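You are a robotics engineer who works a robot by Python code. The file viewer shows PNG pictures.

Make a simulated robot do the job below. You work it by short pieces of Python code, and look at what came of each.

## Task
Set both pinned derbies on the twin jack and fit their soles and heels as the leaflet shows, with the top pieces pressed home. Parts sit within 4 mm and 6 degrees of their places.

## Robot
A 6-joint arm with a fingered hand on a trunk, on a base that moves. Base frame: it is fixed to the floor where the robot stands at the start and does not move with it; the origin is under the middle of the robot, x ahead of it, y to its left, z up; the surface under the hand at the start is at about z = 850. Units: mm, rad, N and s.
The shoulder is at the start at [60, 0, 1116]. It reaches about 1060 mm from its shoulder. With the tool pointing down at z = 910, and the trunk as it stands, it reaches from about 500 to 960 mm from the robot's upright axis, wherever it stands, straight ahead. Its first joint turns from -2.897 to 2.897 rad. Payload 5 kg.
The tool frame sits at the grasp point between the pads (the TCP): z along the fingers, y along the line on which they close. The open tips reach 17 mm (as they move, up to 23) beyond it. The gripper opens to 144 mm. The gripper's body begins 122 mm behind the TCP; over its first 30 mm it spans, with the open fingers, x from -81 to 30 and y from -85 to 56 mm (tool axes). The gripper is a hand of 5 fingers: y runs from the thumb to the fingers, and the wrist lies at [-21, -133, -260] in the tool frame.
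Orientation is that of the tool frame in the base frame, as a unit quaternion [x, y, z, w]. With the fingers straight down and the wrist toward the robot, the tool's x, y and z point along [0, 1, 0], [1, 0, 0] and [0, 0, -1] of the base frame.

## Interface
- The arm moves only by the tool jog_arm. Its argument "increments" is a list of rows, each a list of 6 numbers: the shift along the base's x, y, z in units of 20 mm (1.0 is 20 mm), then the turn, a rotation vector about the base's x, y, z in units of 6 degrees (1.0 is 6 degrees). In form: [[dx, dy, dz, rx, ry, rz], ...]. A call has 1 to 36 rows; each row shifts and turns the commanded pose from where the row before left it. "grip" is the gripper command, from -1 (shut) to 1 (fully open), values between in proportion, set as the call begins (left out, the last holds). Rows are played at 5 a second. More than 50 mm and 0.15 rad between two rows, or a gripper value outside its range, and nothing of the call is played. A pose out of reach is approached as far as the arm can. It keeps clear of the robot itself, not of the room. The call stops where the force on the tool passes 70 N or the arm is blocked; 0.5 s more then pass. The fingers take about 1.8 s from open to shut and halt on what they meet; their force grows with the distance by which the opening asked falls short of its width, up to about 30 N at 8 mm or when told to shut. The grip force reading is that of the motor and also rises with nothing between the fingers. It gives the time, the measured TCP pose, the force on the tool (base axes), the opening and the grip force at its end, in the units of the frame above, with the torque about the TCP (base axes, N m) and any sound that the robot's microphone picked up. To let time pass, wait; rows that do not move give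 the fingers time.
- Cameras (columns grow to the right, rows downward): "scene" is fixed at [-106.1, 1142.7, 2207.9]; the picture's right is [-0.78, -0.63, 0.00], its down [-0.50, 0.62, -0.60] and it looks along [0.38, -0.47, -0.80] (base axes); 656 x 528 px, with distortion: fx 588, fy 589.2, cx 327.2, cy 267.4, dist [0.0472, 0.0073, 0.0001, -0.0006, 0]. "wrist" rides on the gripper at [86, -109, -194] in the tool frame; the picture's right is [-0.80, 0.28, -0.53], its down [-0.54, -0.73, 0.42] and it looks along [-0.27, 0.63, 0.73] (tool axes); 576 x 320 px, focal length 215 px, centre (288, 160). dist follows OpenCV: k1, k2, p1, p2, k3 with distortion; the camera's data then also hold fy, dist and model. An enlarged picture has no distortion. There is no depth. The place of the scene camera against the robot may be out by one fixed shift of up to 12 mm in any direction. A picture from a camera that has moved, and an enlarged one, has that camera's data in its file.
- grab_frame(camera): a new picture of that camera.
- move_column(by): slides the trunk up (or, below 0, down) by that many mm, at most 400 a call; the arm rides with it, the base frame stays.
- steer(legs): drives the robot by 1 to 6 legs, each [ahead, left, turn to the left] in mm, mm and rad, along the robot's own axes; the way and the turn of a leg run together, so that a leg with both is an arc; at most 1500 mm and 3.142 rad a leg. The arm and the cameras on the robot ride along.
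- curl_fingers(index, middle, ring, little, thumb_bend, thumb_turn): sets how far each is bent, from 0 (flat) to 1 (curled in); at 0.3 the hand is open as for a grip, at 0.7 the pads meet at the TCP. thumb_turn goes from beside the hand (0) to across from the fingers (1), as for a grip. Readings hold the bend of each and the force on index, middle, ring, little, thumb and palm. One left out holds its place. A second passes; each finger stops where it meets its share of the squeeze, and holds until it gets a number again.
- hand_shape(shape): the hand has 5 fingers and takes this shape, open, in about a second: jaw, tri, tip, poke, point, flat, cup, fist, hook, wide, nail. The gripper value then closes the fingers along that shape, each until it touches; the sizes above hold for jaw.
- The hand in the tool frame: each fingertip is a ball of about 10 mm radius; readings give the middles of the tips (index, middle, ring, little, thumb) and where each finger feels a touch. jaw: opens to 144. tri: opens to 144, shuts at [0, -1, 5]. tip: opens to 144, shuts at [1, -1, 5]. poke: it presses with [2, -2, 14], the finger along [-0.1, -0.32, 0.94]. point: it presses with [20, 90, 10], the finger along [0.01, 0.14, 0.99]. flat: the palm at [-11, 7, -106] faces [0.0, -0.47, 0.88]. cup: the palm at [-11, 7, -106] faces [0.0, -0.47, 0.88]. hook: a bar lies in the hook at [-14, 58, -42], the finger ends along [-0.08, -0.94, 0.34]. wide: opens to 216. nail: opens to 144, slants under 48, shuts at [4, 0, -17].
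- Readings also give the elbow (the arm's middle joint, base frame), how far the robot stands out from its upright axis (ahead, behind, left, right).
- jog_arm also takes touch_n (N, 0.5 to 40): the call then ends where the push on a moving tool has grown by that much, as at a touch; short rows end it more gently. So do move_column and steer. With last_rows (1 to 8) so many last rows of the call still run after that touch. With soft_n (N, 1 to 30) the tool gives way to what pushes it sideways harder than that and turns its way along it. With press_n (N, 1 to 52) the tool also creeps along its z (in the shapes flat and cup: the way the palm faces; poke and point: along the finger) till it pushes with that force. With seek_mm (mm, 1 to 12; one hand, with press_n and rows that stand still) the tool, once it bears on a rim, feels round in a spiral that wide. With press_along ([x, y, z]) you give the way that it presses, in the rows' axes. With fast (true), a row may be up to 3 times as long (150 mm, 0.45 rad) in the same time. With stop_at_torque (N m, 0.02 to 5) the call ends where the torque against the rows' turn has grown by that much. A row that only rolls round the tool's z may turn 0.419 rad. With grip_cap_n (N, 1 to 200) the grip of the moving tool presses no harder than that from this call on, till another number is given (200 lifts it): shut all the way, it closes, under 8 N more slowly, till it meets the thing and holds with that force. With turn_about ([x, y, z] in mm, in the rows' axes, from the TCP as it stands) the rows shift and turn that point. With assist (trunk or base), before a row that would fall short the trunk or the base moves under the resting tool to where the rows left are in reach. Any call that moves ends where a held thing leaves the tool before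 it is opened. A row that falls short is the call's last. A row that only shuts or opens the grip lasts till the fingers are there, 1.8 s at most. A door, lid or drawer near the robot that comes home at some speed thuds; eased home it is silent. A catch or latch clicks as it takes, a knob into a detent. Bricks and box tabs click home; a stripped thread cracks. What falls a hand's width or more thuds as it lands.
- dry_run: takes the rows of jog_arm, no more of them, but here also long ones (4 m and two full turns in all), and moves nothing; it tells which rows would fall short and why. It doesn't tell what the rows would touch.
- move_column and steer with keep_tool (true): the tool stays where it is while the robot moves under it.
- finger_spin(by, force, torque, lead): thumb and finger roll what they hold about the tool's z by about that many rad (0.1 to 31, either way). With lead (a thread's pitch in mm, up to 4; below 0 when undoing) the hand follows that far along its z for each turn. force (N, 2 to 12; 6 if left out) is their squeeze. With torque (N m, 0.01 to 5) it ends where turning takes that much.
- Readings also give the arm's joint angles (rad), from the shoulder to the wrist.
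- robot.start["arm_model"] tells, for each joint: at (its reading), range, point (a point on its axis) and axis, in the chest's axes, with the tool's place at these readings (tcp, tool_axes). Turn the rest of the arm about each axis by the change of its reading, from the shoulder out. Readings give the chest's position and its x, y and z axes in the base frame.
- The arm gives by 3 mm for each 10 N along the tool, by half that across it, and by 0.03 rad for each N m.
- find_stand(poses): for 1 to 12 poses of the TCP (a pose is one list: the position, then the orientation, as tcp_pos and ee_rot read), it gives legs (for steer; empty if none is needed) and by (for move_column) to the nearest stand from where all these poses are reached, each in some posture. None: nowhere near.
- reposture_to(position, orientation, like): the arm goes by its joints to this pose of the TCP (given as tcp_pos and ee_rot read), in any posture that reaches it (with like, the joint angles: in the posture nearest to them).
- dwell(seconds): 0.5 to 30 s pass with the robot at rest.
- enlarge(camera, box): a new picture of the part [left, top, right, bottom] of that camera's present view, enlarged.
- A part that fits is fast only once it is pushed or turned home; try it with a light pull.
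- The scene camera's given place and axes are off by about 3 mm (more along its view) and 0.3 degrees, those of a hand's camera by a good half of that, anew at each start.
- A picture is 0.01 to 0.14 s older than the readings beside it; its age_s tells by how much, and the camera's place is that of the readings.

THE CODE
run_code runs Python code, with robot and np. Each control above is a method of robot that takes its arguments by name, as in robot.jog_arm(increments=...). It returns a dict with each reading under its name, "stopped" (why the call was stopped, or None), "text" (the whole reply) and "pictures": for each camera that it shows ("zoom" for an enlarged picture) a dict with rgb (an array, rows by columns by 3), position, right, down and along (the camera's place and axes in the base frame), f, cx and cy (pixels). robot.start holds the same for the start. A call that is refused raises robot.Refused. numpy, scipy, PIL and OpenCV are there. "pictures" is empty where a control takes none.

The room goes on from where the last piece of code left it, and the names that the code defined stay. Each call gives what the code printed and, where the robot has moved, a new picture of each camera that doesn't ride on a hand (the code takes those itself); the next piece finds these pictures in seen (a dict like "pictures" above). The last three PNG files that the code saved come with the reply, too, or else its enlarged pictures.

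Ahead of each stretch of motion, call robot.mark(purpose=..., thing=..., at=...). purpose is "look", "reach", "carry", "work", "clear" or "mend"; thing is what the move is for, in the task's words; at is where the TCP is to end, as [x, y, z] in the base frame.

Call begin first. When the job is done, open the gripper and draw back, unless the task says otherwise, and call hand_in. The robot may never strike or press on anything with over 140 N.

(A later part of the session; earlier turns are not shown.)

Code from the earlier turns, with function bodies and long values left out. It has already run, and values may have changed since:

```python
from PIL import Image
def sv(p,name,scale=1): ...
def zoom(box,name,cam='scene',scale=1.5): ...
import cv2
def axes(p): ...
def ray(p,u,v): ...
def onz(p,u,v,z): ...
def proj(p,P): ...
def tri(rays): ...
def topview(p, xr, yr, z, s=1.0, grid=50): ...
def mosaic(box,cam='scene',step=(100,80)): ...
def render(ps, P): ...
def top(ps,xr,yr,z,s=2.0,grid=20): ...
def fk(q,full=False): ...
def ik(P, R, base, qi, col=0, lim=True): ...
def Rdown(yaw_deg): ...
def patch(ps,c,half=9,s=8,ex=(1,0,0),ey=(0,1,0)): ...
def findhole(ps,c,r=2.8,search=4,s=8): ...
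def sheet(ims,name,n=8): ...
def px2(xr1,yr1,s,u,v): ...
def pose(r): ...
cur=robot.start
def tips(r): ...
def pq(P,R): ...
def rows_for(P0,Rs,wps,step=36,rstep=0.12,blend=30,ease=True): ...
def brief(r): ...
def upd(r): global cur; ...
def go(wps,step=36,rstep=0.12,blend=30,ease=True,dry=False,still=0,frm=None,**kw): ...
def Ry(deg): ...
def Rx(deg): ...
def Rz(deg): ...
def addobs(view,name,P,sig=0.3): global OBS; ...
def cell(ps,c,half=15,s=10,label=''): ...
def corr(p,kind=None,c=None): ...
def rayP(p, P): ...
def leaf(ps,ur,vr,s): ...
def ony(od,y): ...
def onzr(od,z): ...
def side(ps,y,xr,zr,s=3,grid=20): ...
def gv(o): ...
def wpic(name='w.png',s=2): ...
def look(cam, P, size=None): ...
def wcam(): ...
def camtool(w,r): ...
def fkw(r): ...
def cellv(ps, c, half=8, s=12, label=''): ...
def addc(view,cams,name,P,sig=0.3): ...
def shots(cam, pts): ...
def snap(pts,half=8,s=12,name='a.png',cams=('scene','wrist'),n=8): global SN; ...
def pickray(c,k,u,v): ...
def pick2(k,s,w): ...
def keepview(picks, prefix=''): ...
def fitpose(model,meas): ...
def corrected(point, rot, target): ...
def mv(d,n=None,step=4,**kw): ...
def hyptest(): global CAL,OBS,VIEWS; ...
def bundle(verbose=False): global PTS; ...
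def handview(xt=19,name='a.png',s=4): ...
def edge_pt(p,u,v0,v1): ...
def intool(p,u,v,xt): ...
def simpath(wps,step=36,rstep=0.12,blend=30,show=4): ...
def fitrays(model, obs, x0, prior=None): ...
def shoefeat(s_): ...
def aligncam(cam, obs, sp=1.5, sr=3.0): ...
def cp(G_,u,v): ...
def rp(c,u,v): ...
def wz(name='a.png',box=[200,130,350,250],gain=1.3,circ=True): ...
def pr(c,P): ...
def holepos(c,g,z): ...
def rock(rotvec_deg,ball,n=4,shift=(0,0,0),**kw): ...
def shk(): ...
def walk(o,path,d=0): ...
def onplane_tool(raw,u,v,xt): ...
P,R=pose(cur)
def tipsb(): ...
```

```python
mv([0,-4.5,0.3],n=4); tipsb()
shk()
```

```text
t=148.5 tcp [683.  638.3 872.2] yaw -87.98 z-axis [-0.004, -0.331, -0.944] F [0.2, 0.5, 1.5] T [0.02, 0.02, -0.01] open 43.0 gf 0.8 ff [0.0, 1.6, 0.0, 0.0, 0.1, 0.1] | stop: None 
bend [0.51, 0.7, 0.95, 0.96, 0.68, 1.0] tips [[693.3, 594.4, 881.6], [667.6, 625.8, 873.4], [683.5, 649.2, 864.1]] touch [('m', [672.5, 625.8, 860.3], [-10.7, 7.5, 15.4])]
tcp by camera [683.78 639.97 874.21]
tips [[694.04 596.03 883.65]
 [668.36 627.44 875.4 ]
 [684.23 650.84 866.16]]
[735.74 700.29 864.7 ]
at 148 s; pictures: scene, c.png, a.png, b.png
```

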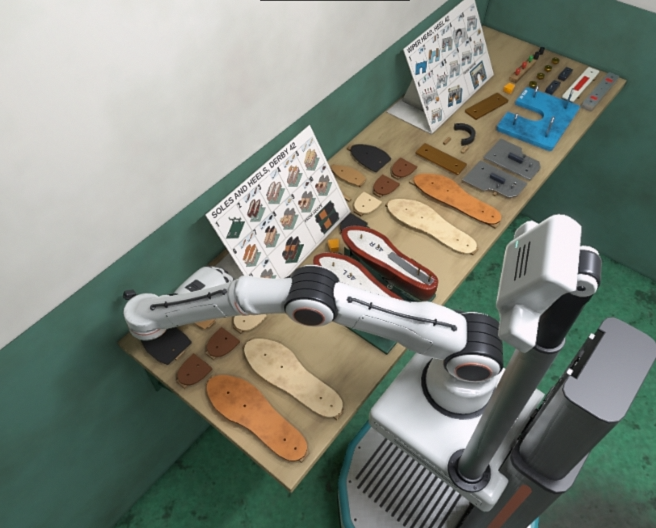

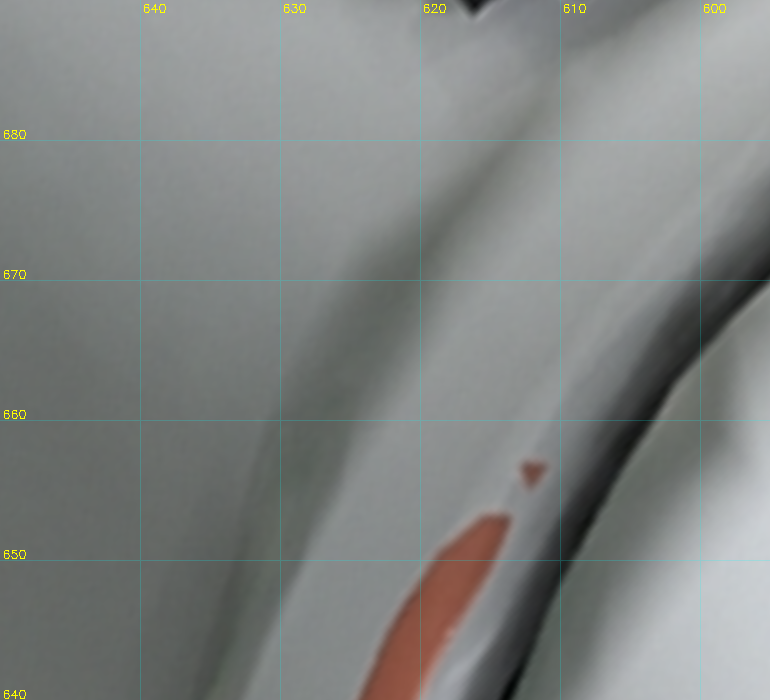

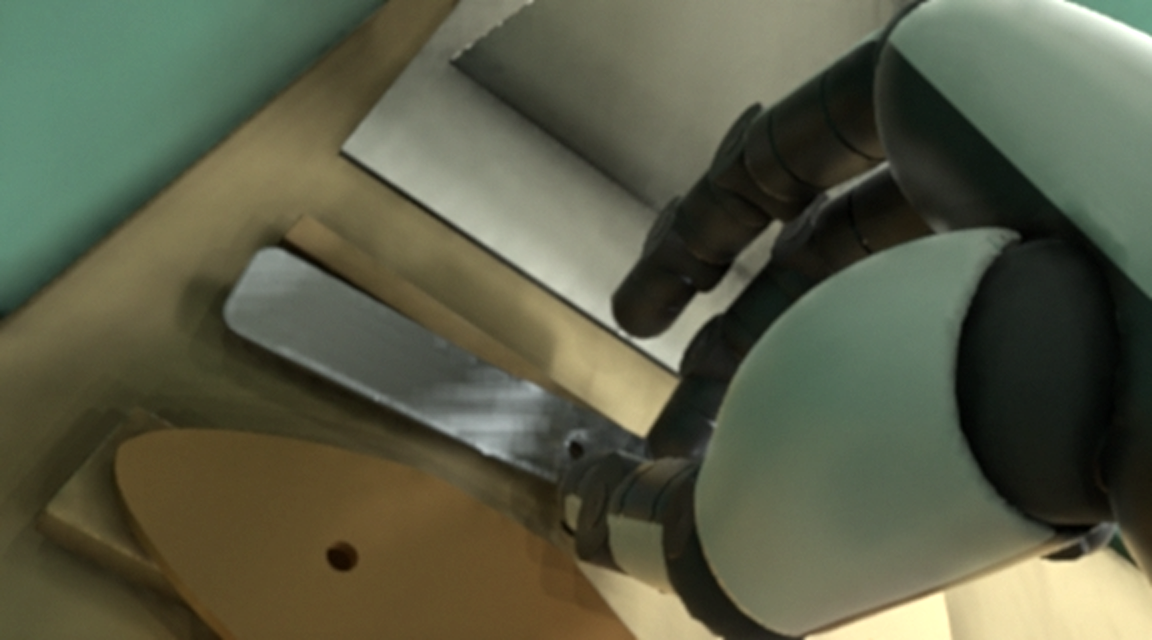

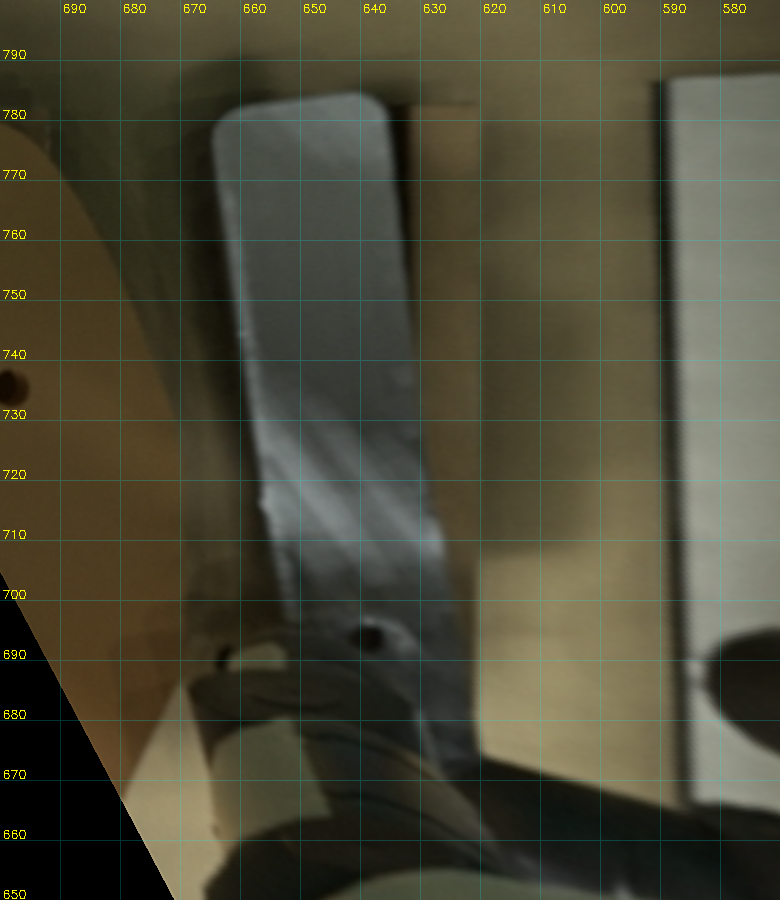

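```python
c,Pc=wz('a.png',[240,185,336,239],gain=1.8)
print(cur['fingertips'],cur['touch'],cur['bend'])
raw=robot.enlarge(camera='wrist',box=[240,185,336,239])['pictures']['zoom']
im=np.array(Image.open('a.png')).copy(); P,R=pose(cur)
for n,t_ in zip('imrlt',cur['fingertips']):
    Q=Pc+R@np.array(t_); u,v=proj(raw,Q)[0]; d=np.linalg.norm(Q-raw['position'])
    if n in 'imt': cv2.circle(im,(int(2*u),int(2*v)),int(2*raw['f']*10/d),(255,0,0),1); cv2.putText(im,n,(int(2*u),int(2*v)),0,0.6,(255,0,0),1)
Q=Pc+R@np.array(cur['touch'][1]); u,v=proj(raw,Q)[0]; cv2.circle(im,(int(2*u),int(2*v)),4,(0,255,0),-1)
Image.fromarray(im).save('a.png'); print(raw['position'])
zs=look('scene',(670,635,862),0.5); sv(zs,'b.png',1.5)
```

```text
tcp by camera [683.78 639.97 874.21]
[[8.8, 44.9, 5.6], [-15.8, 11.7, 3.1], [-35.5, -10.3, -78.0], [-50.8, -10.8, -87.0], [0.9, -12.9, 4.0]] [None, [-10.7, 7.5, 15.4], None, None, None] [0.51, 0.7, 0.95, 0.96, 0.68, 1.0]
[ 767.3  808.9 1019.7]
at 148 s; pictures: a.png, b.png
```

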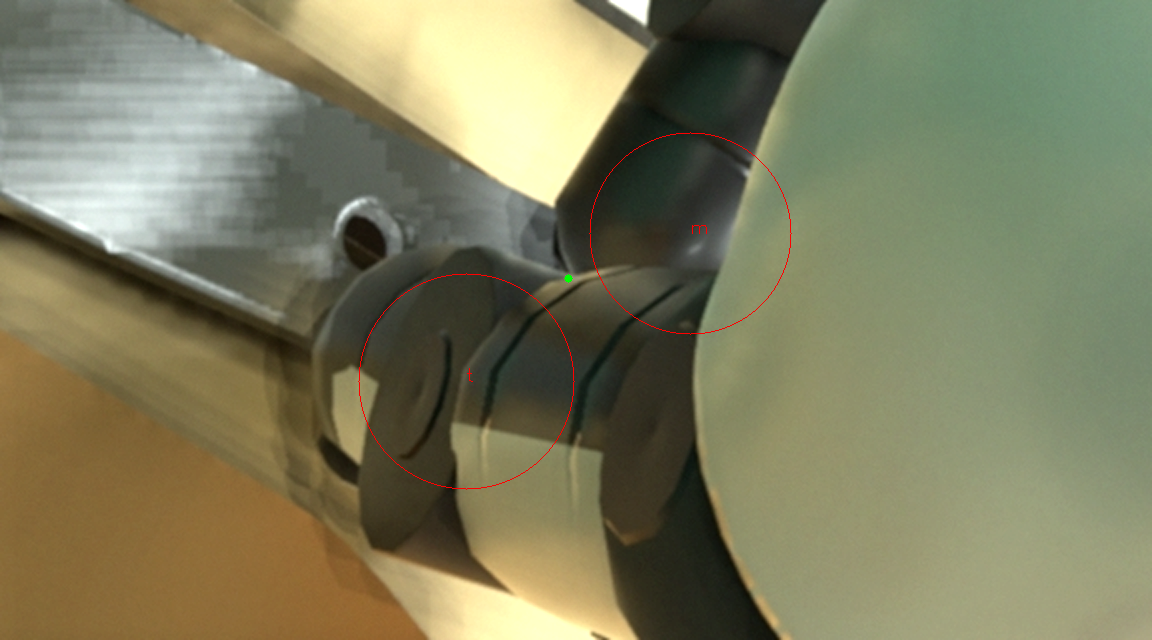

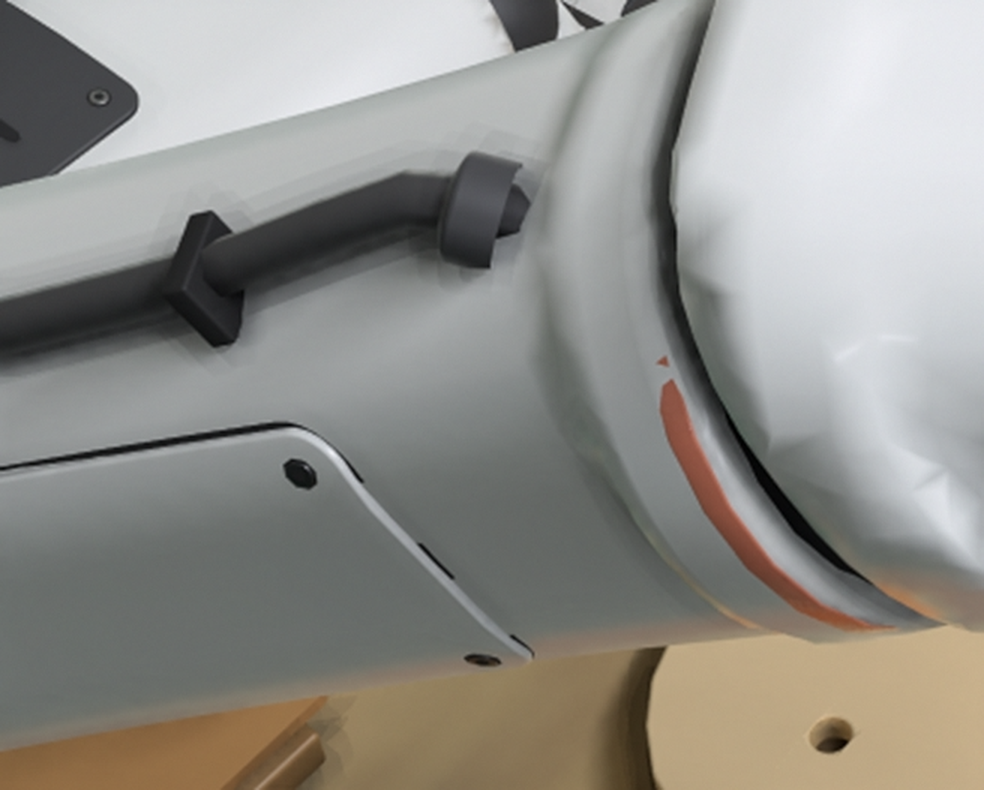

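```python
rock([5,0,0],(-10.7,7.5,15.4),n=6,shift=(0,-6,0)); tipsb()
def shk2(box=[190,100,350,250],xr=(640,800),yr=(590,700),z=862):
    c,Pc=wz(box=box);P,R=pose(cur); print('tips',(np.array(cur['fingertips'])[[0,1,4]]@R.T+Pc).round(1).tolist())
    print(holepos(c,PTS['fillL0'],864.7))
    Image.fromarray(top(c,xr,yr,z,6,10)).save('b.png'); return c
c=shk2()
```

```text
t=150.2 tcp [683.  632.2 874.4] yaw -87.94 z-axis [-0.004, -0.25, -0.968] F [0.5, 2.2, 2.1] T [0.02, 0.04, 0.0] open 41.4 gf 2.1 ff [0.0, 2.0, 0.1, 0.1, 1.9, 0.0] | stop: None 
bend [0.51, 0.7, 0.95, 0.96, 0.68, 1.0] tips [[693.3, 587.6, 880.1], [668.7, 620.7, 874.7], [683.0, 642.0, 868.4]] touch [('m', [673.8, 621.3, 862.2], [-9.4, 7.2, 14.6]), ('t', [686.1, 642.0, 855.2], [3.7, -14.2, 16.1])]
tcp by camera [683.11 632.67 875.08]
tips [[693.4, 588.1, 880.8], [668.8, 621.2, 875.4], [683.1, 642.5, 869.0]]
[734.74 700.42 864.7 ]
at 150 s; pictures: scene, a.png, b.png
```

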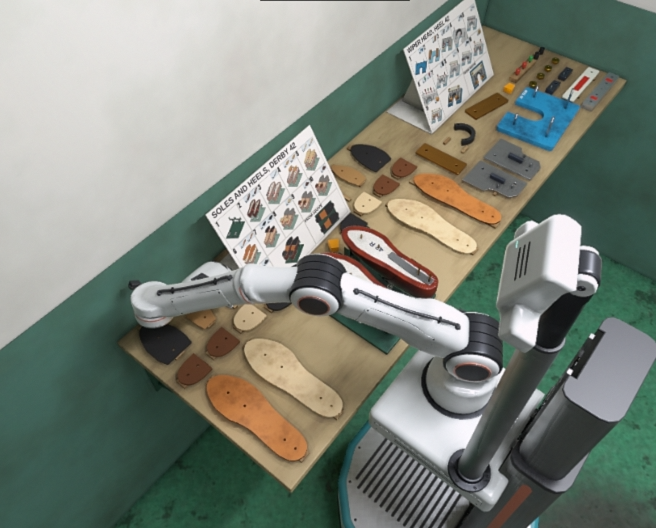

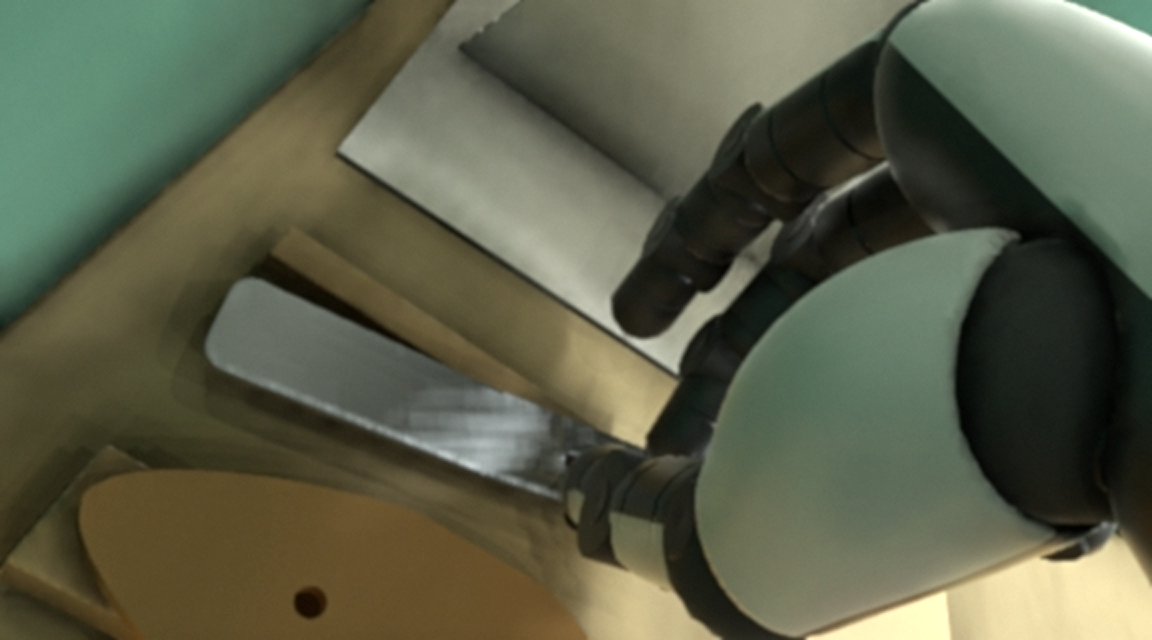

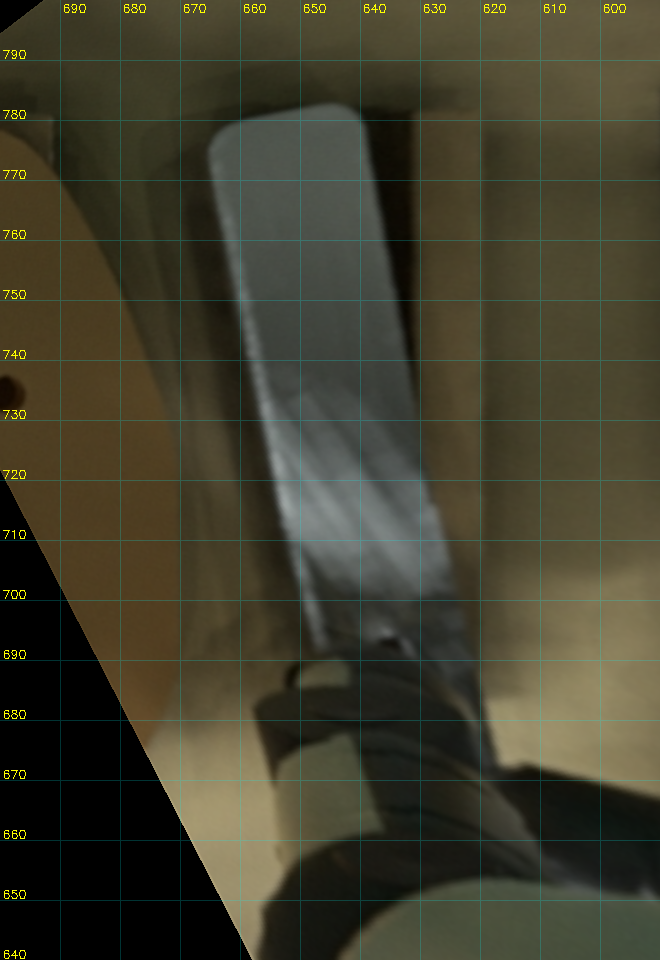

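```python
rock([4,0,0],(-9.8,7.2,14.8),n=4,shift=(0,2.5,-0.3)); tipsb()
c=shk2()
```

```text
t=151.5 tcp [683.4 633.  874.2] yaw -87.87 z-axis [-0.005, -0.185, -0.983] F [-0.6, 0.3, 3.3] T [-0.03, 0.02, 0.02] open 39.4 gf 1.6 ff [0.0, 3.0, 0.0, 0.0, 1.4, 0.1] | stop: None 
bend [0.51, 0.7, 0.95, 0.96, 0.67, 1.0] tips [[693.8, 588.2, 876.9], [668.0, 618.4, 873.6], [683.9, 641.0, 870.1]] touch [('m', [673.5, 621.4, 861.2], [-10.2, 8.6, 15.0]), ('t', [683.9, 639.5, 858.3], [0.9, -9.3, 14.4])]
tcp by camera [683.03 633.62 874.9 ]
tips [[693.4, 588.8, 877.6], [667.6, 619.0, 874.3], [683.5, 641.6, 870.8]]
[735.12 700.67 864.7 ]
at 151 s; pictures: scene, a.png, b.png
```

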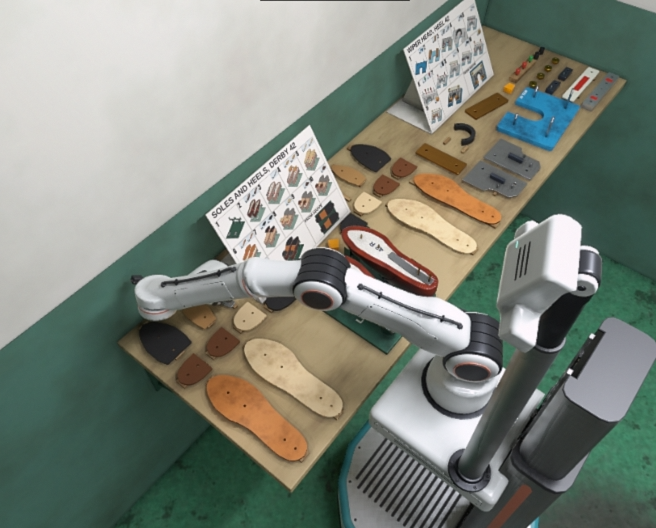

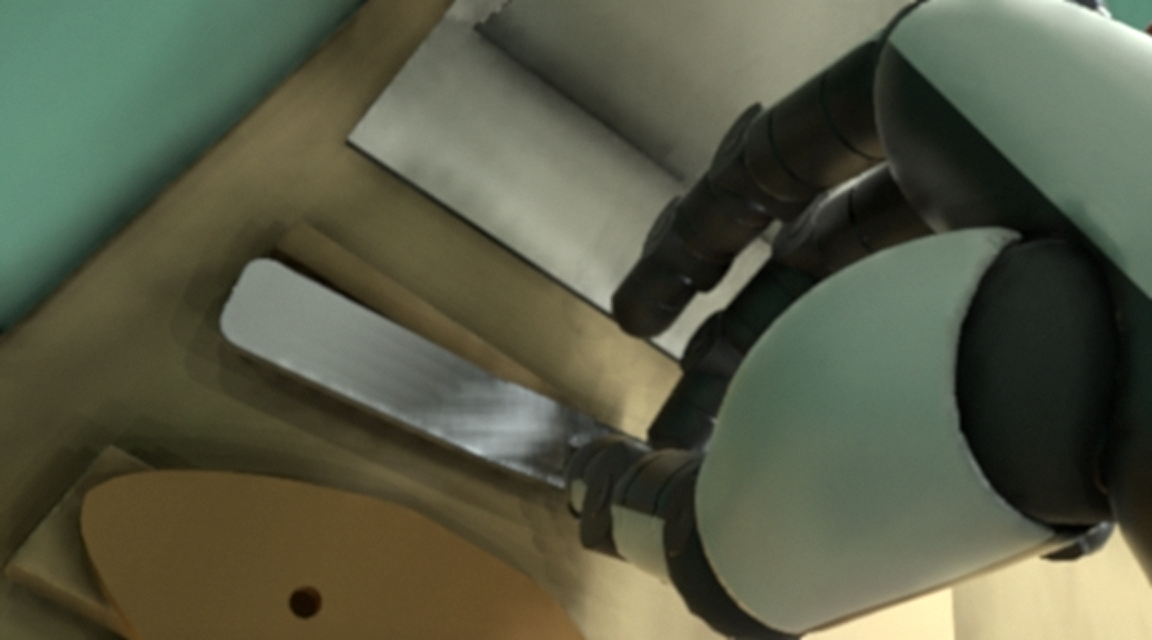

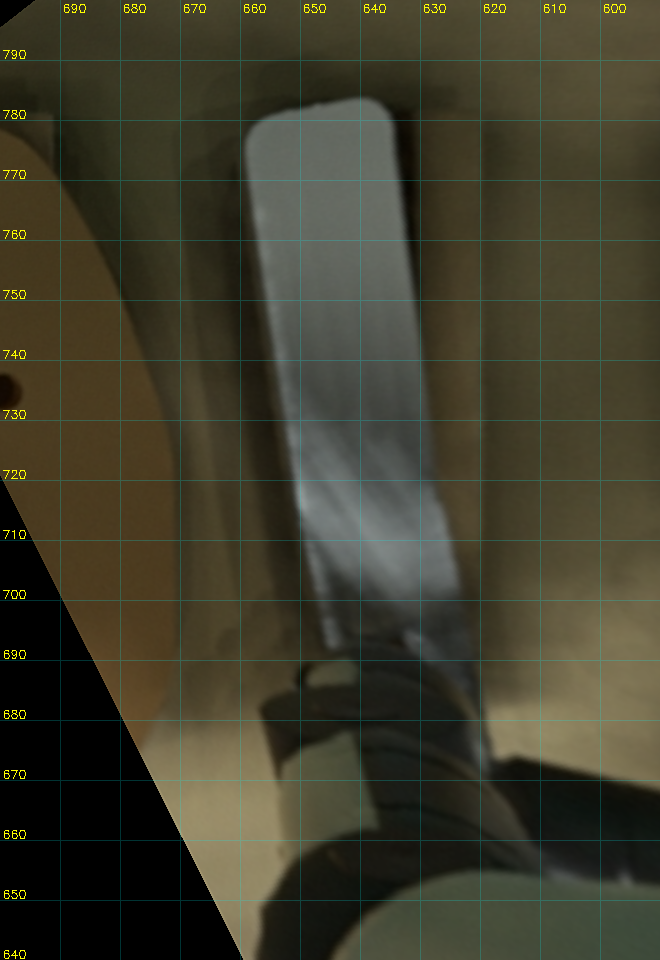

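```python
print(cur['stands out'])
rock([-2.5,0,-5],(-10.2,8.6,15.0),n=6,shift=(0,-3.5,0.3)); tipsb(); print(cur['stands out'])
c=shk2()
```

```text
[802.0, 319.0, 382.0, 319.0]
t=153.2 tcp [684.6 630.2 875.8] yaw -92.82 z-axis [-0.022, -0.222, -0.975] F [0.7, -0.4, 4.6] T [0.03, -0.01, 0.02] open 40.3 gf 2.2 ff [0.1, 1.9, 0.0, 0.0, 1.7, 0.1] | stop: None 
bend [0.51, 0.7, 0.95, 0.96, 0.68, 1.0] tips [[691.1, 584.8, 880.3], [667.6, 618.6, 874.4], [684.9, 639.3, 870.3]] touch [('m', [674.2, 619.6, 863.5], [-9.7, 8.1, 14.6]), ('t', [685.2, 636.2, 859.3], [0.5, -9.5, 14.7])]
[819.0, 319.0, 388.0, 319.0]
tcp by camera [684.66 631.58 875.25]
tips [[691.2, 586.2, 879.7], [667.6, 620.0, 873.9], [685.0, 640.7, 869.8]]
[739.12 697.54 864.7 ]
at 153 s; pictures: scene, a.png, b.png
```

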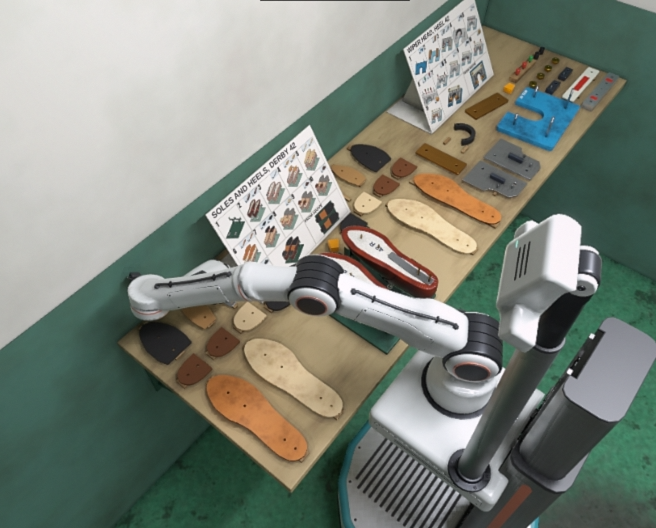

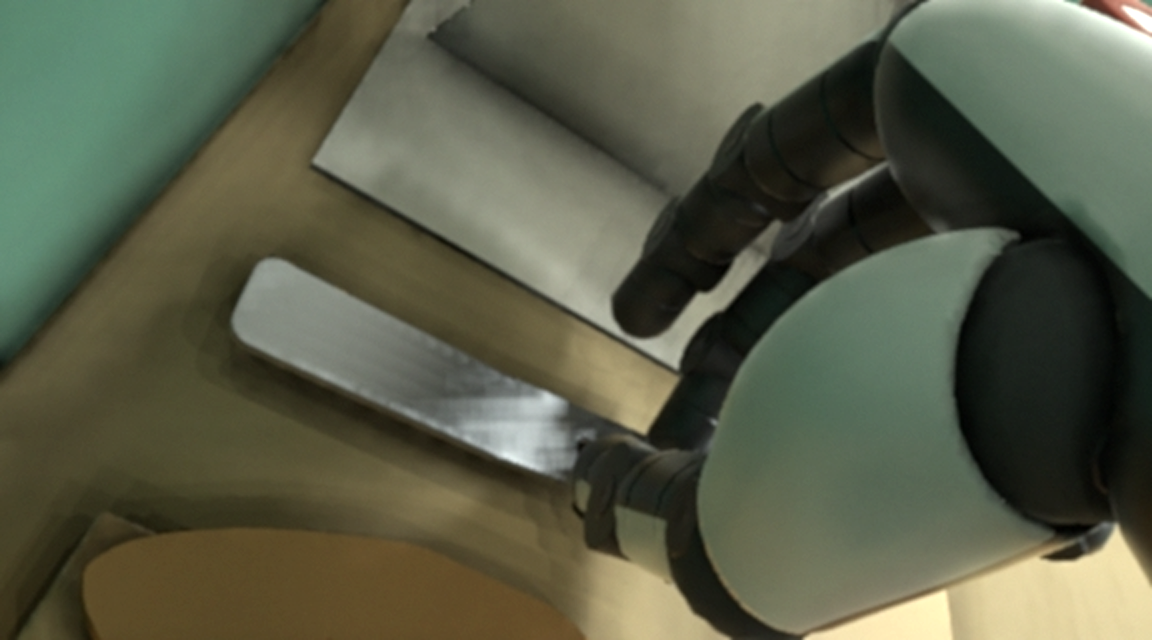

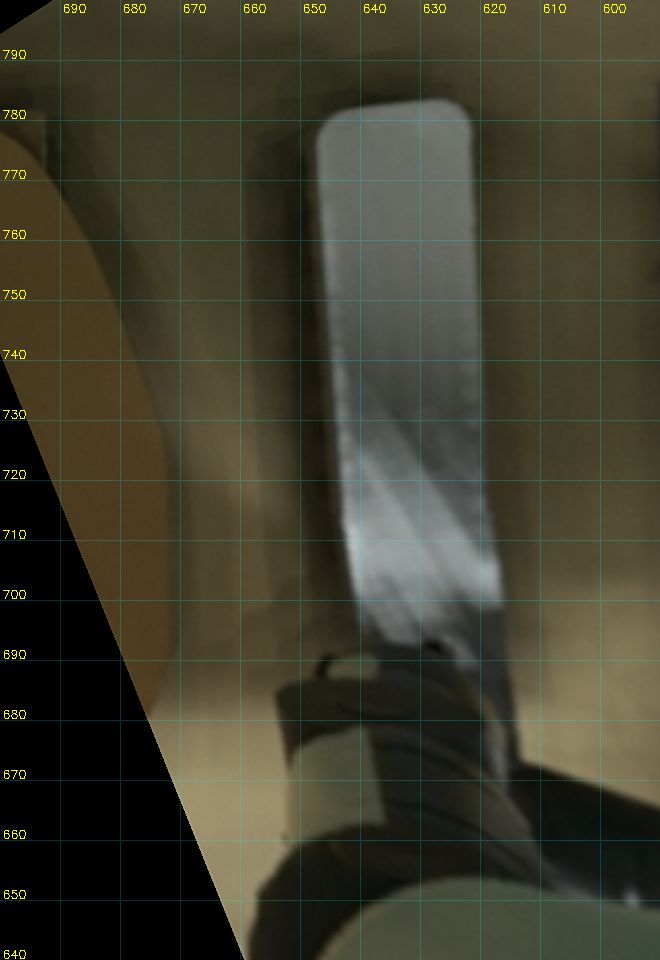

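```python
rock([-2,-4,-6],(-13.5,8.1,14.6),n=6,shift=(0,-1,0.0)); tipsb(); print(cur['stands out'])
c=shk2(box=[190,100,350,280])
```

```text
t=154.0 tcp [684.1 629.2 873.7] yaw -93.45 z-axis [-0.015, -0.228, -0.974] F [-0.8, 1.5, 0.4] T [0.01, 0.03, -0.02] open 42.9 gf 0.3 ff [0.0, 0.4, 0.0, 0.1, 0.4, 0.0] | stop: stopped in row 2: the held thing left the tool; the commanded pose is now the measured one 
bend [0.51, 0.69, 0.95, 0.96, 0.69, 1.0] tips [[690.2, 583.8, 878.5], [667.4, 616.7, 872.9], [681.3, 640.6, 866.9]] touch [('m', [673.1, 617.9, 861.3], [-10.3, 8.8, 14.8])]
[818.0, 319.0, 389.0, 319.0]
tcp by camera [683.73 632.52 874.39]
tips [[689.8, 587.1, 879.2], [667.0, 620.1, 873.6], [680.9, 643.9, 867.5]]
[734.62 702.04 864.7 ]
at 154 s; pictures: scene, a.png, b.png
```

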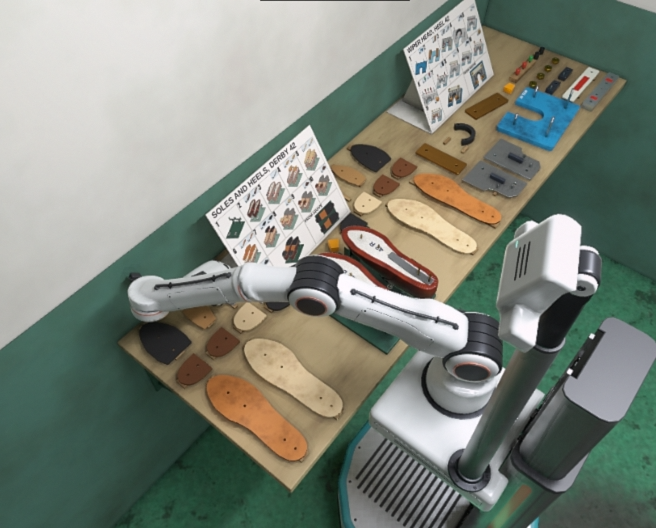

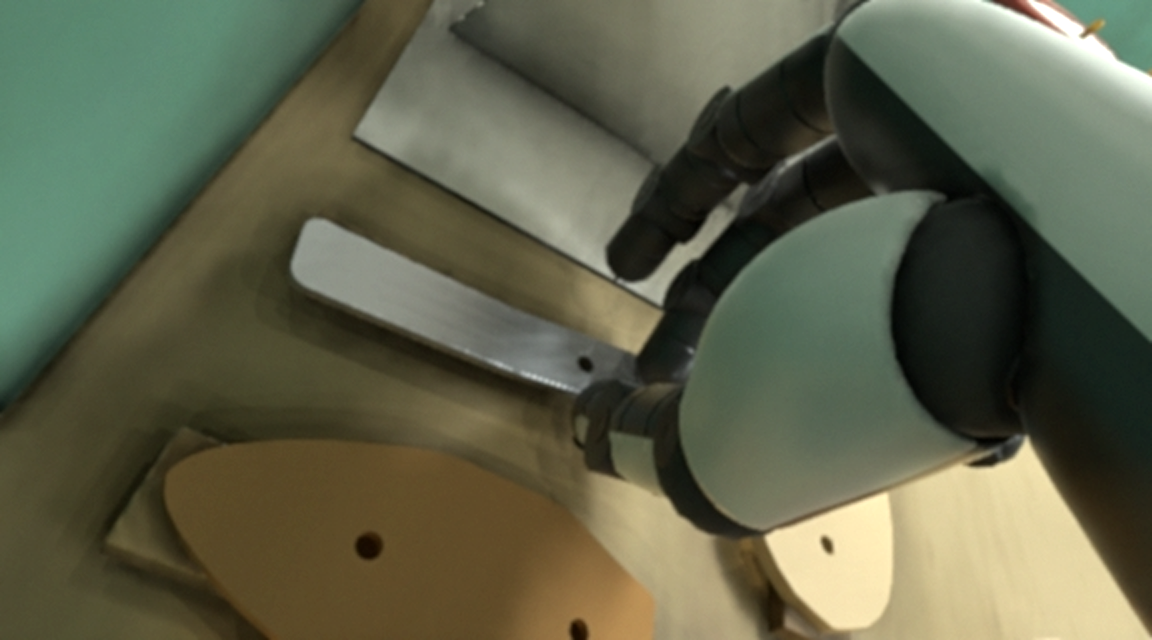

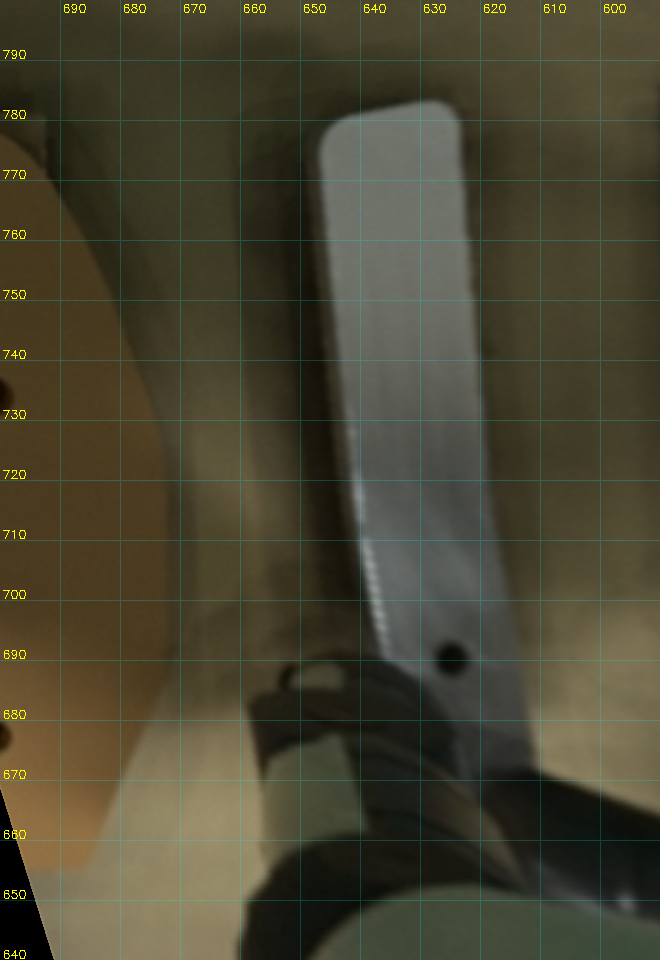

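```python
mv([0,0,3.5],n=3); tipsb()
c=shk2(box=[190,100,350,280])
```

```text
t=155.0 tcp [683.2 629.2 879. ] yaw -93.45 z-axis [-0.015, -0.228, -0.974] F [0.3, -0.2, 1.0] T [0.0, -0.03, 0.0] open 43.0 gf 0.0 ff [0.0, 0.0, 0.0, 0.0, 0.0, 0.0] | stop: None 
bend [0.51, 0.69, 0.95, 0.96, 0.69, 1.0] tips [[689.3, 583.8, 883.8], [666.5, 616.7, 878.2], [684.3, 640.6, 873.0]] touch []
tcp by camera [681.93 630.32 877.99]
tips [[688.0, 584.9, 882.8], [665.2, 617.9, 877.2], [683.0, 641.7, 872.0]]
[733.49 701.54 864.7 ]
at 155 s; pictures: scene, a.png, b.png
```

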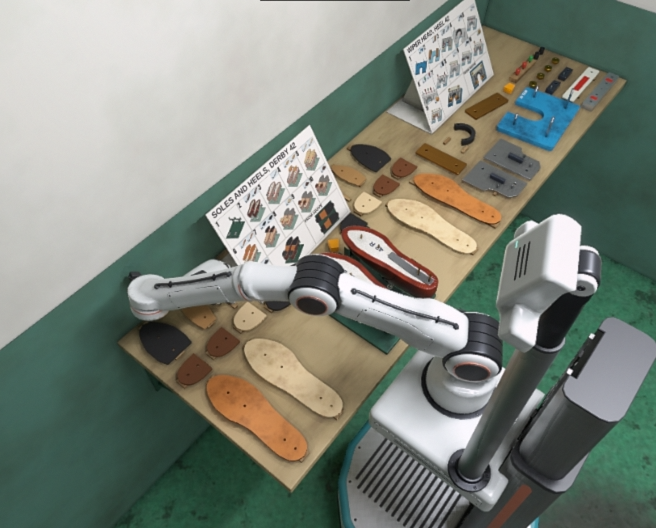

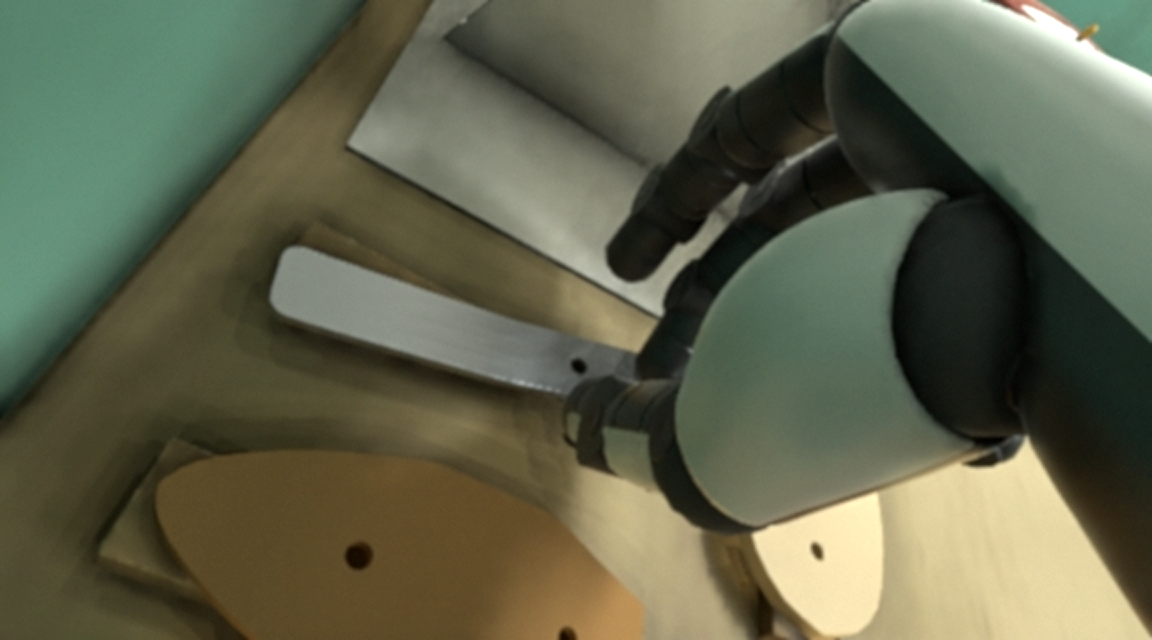

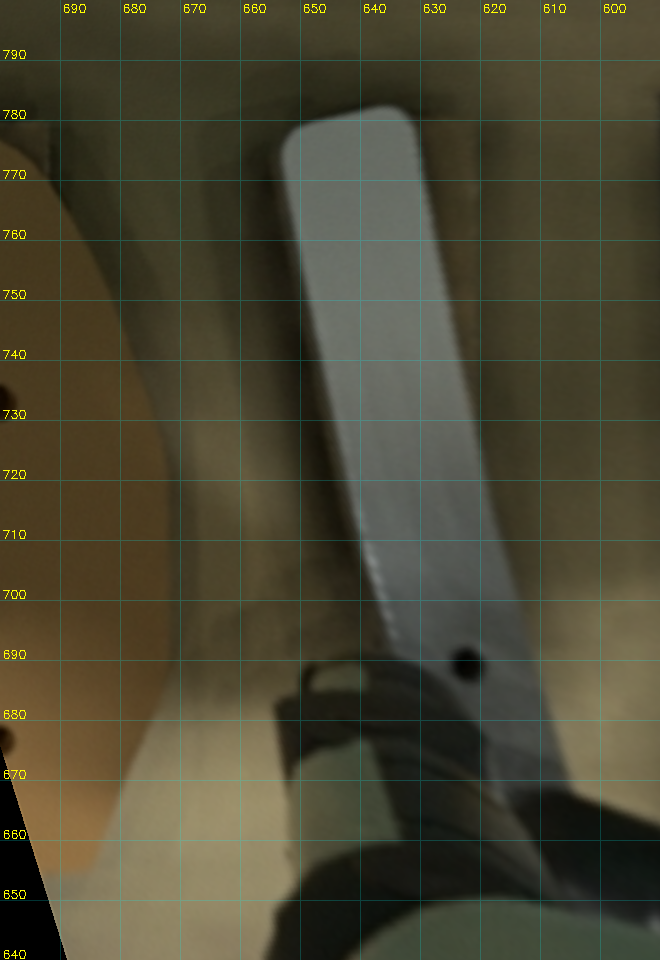

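```python
tn=np.array([0.5,-12,16.3])
RN=Rx(-13)@Ry(-2)@Rdown(-83)
P,R=pose(cur); print(P+R@tn)
A1=np.array([716,644.5,858.3])-RN@tn; A2=np.array([717,634.8,858.0])-RN@tn
mn_=np.array([-15.8,9,15.3]); print(A1,A2,A1+RN@mn_,A2+RN@mn_)
go([(P+[3,3,0.5],R),(A1,RN)],step=6,rstep=0.04,blend=2); tipsb(); print(cur['stands out'])
c=shk2(box=[190,100,350,280])
```

```text
[684.16 637.11 860.39]
[716.4  636.51 876.9 ] [717.4  626.81 876.6 ] [702.35 622.37 863.95] [703.35 612.67 863.65]
t=156.7 tcp [716.2 636.9 875.1] yaw -83.09 z-axis [0.029, -0.223, -0.974] F [-0.4, -0.3, 0.4] T [-0.01, -0.03, 0.02] open 43.0 gf 0.2 ff [0.0, 0.0, 0.1, 0.0, 0.0, 0.0] | stop: None 
bend [0.51, 0.69, 0.95, 0.96, 0.69, 1.0] tips [[730.4, 593.3, 879.8], [702.0, 621.6, 874.2], [715.2, 648.3, 869.2]] touch []
[818.0, 319.0, 394.0, 319.0]
tcp by camera [716.03 639.73 876.06]
tips [[730.2, 596.1, 880.7], [701.9, 624.5, 875.1], [715.1, 651.2, 870.1]]
[733.99 702.17 864.7 ]
at 157 s; pictures: scene, a.png, b.png
```

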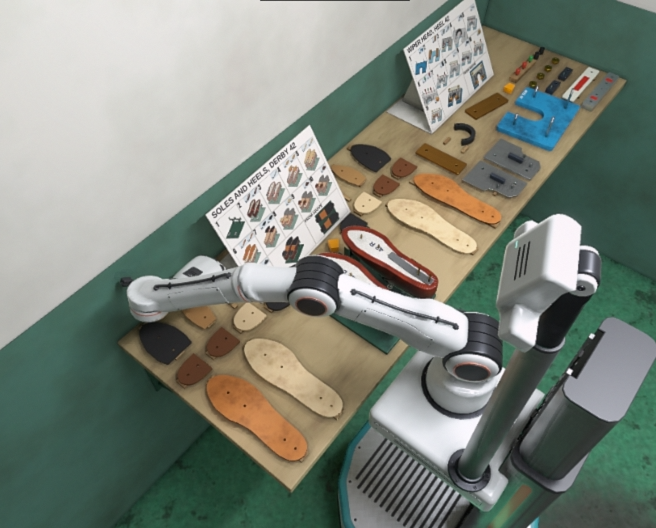

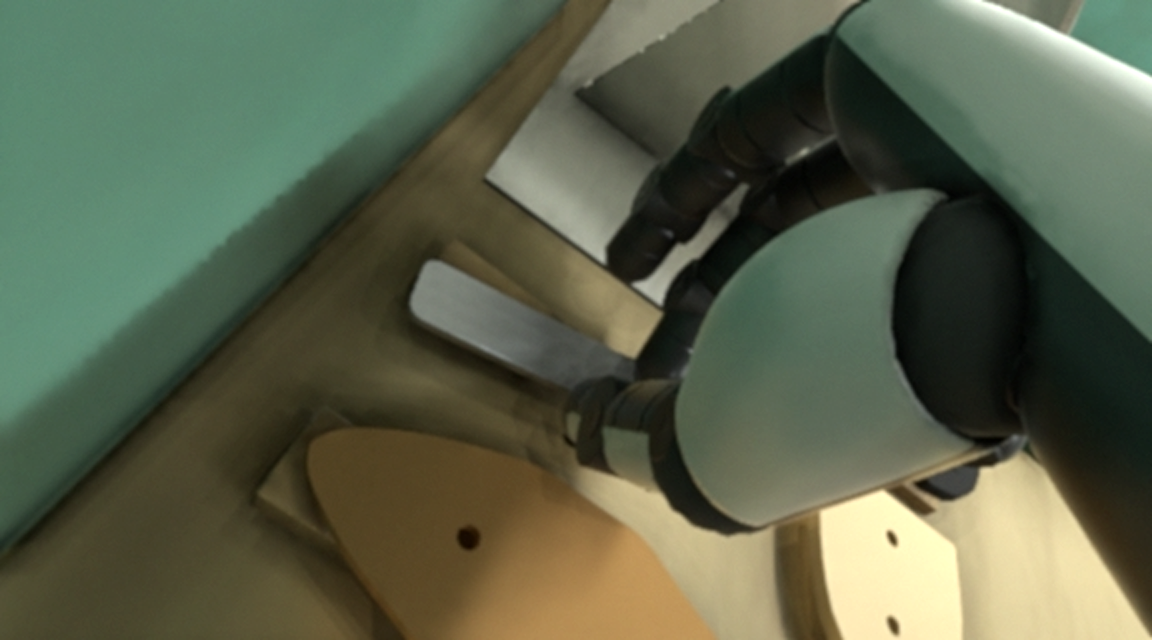

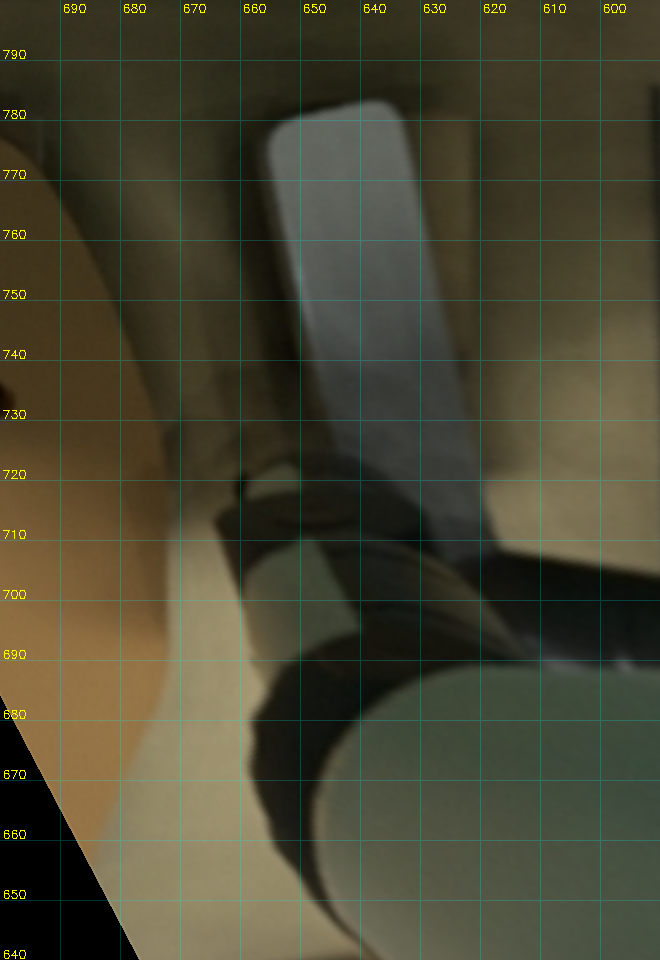

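```python
mv([2,-10,0.6],n=7); tipsb()
c=shk2(box=[190,100,350,280])
```

```text
t=158.5 tcp [720.2 628.1 876.9] yaw -83.09 z-axis [0.029, -0.223, -0.974] F [-0.7, 1.3, 1.3] T [0.03, 0.01, -0.02] open 41.9 gf 1.4 ff [0.0, 0.7, 0.0, 0.1, 2.5, 0.1] | stop: None 
bend [0.51, 0.7, 0.95, 0.96, 0.69, 1.0] tips [[734.4, 584.5, 881.6], [706.0, 612.8, 876.0], [718.8, 638.6, 870.2]] touch [('m', [699.1, 614.5, 863.8], [-22.6, 7.7, 15.2]), ('t', [715.4, 637.7, 859.7], [-3.6, -13.7, 14.5])]
tcp by camera [719.83 628.93 877.66]
tips [[734.0, 585.3, 882.3], [705.7, 613.7, 876.7], [718.5, 639.4, 870.9]]
[735.74 700.29 864.7 ]
at 158 s; pictures: scene, a.png, b.png
```

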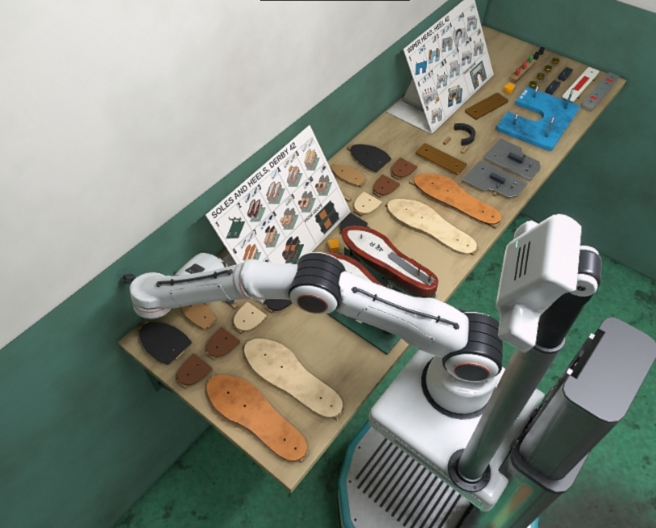

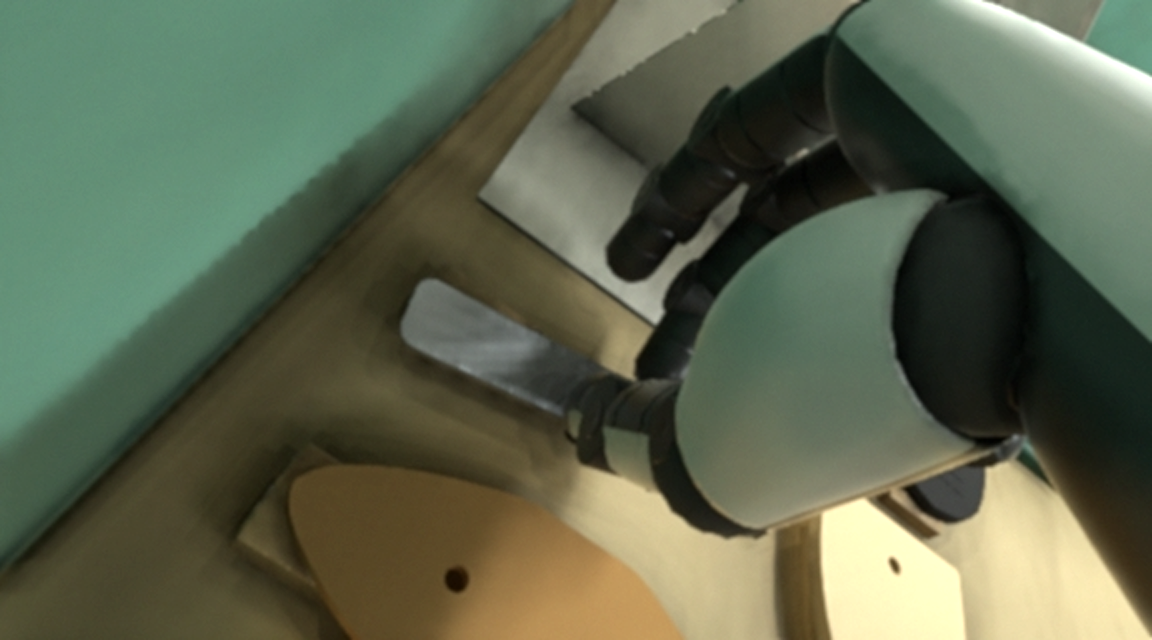

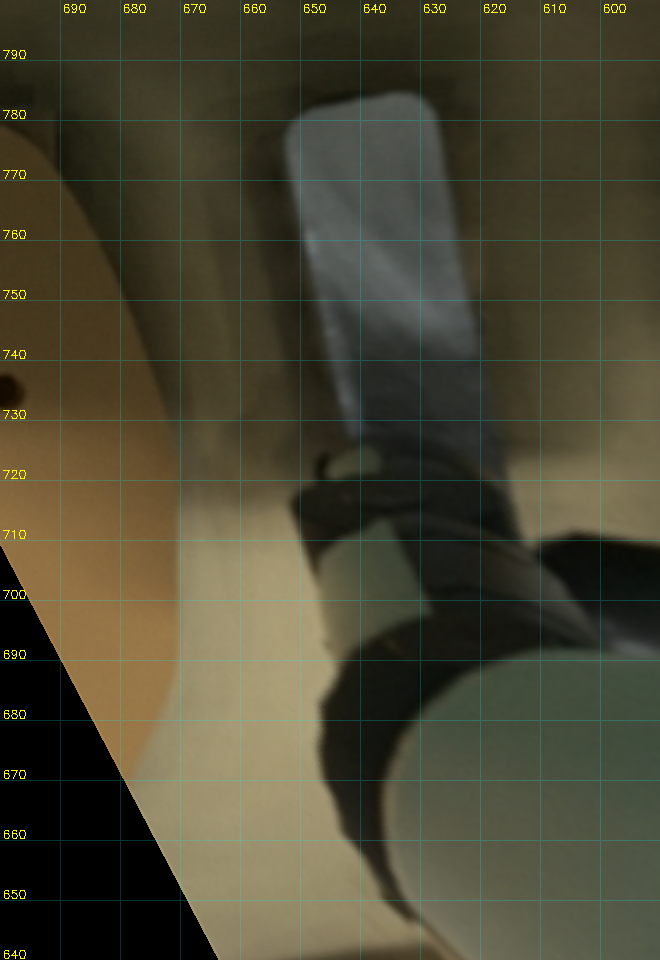

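```python
mv([0,-4.5,0.3],n=4); tipsb()
c=shk2(box=[190,100,350,280])
```

```text
t=159.5 tcp [718.5 625.8 877.4] yaw -83.11 z-axis [0.032, -0.225, -0.974] F [0.5, -0.9, -0.3] T [-0.03, 0.0, 0.02] open 46.6 gf 0.2 ff [0.0, 0.1, 0.1, 0.0, 0.2, 0.0] | stop: stopped in row 3: the held thing left the tool; the commanded pose is now the measured one 
bend [0.51, 0.69, 0.95, 0.96, 0.67, 1.0] tips [[732.7, 582.2, 882.2], [704.3, 610.5, 876.5], [715.2, 640.0, 869.5]] touch []
tcp by camera [720.01 625.91 877.22]
tips [[734.2, 582.3, 882.0], [705.9, 610.6, 876.3], [716.7, 640.1, 869.3]]
[735.87 700.42 864.7 ]
at 160 s; pictures: scene, a.png, b.png
```

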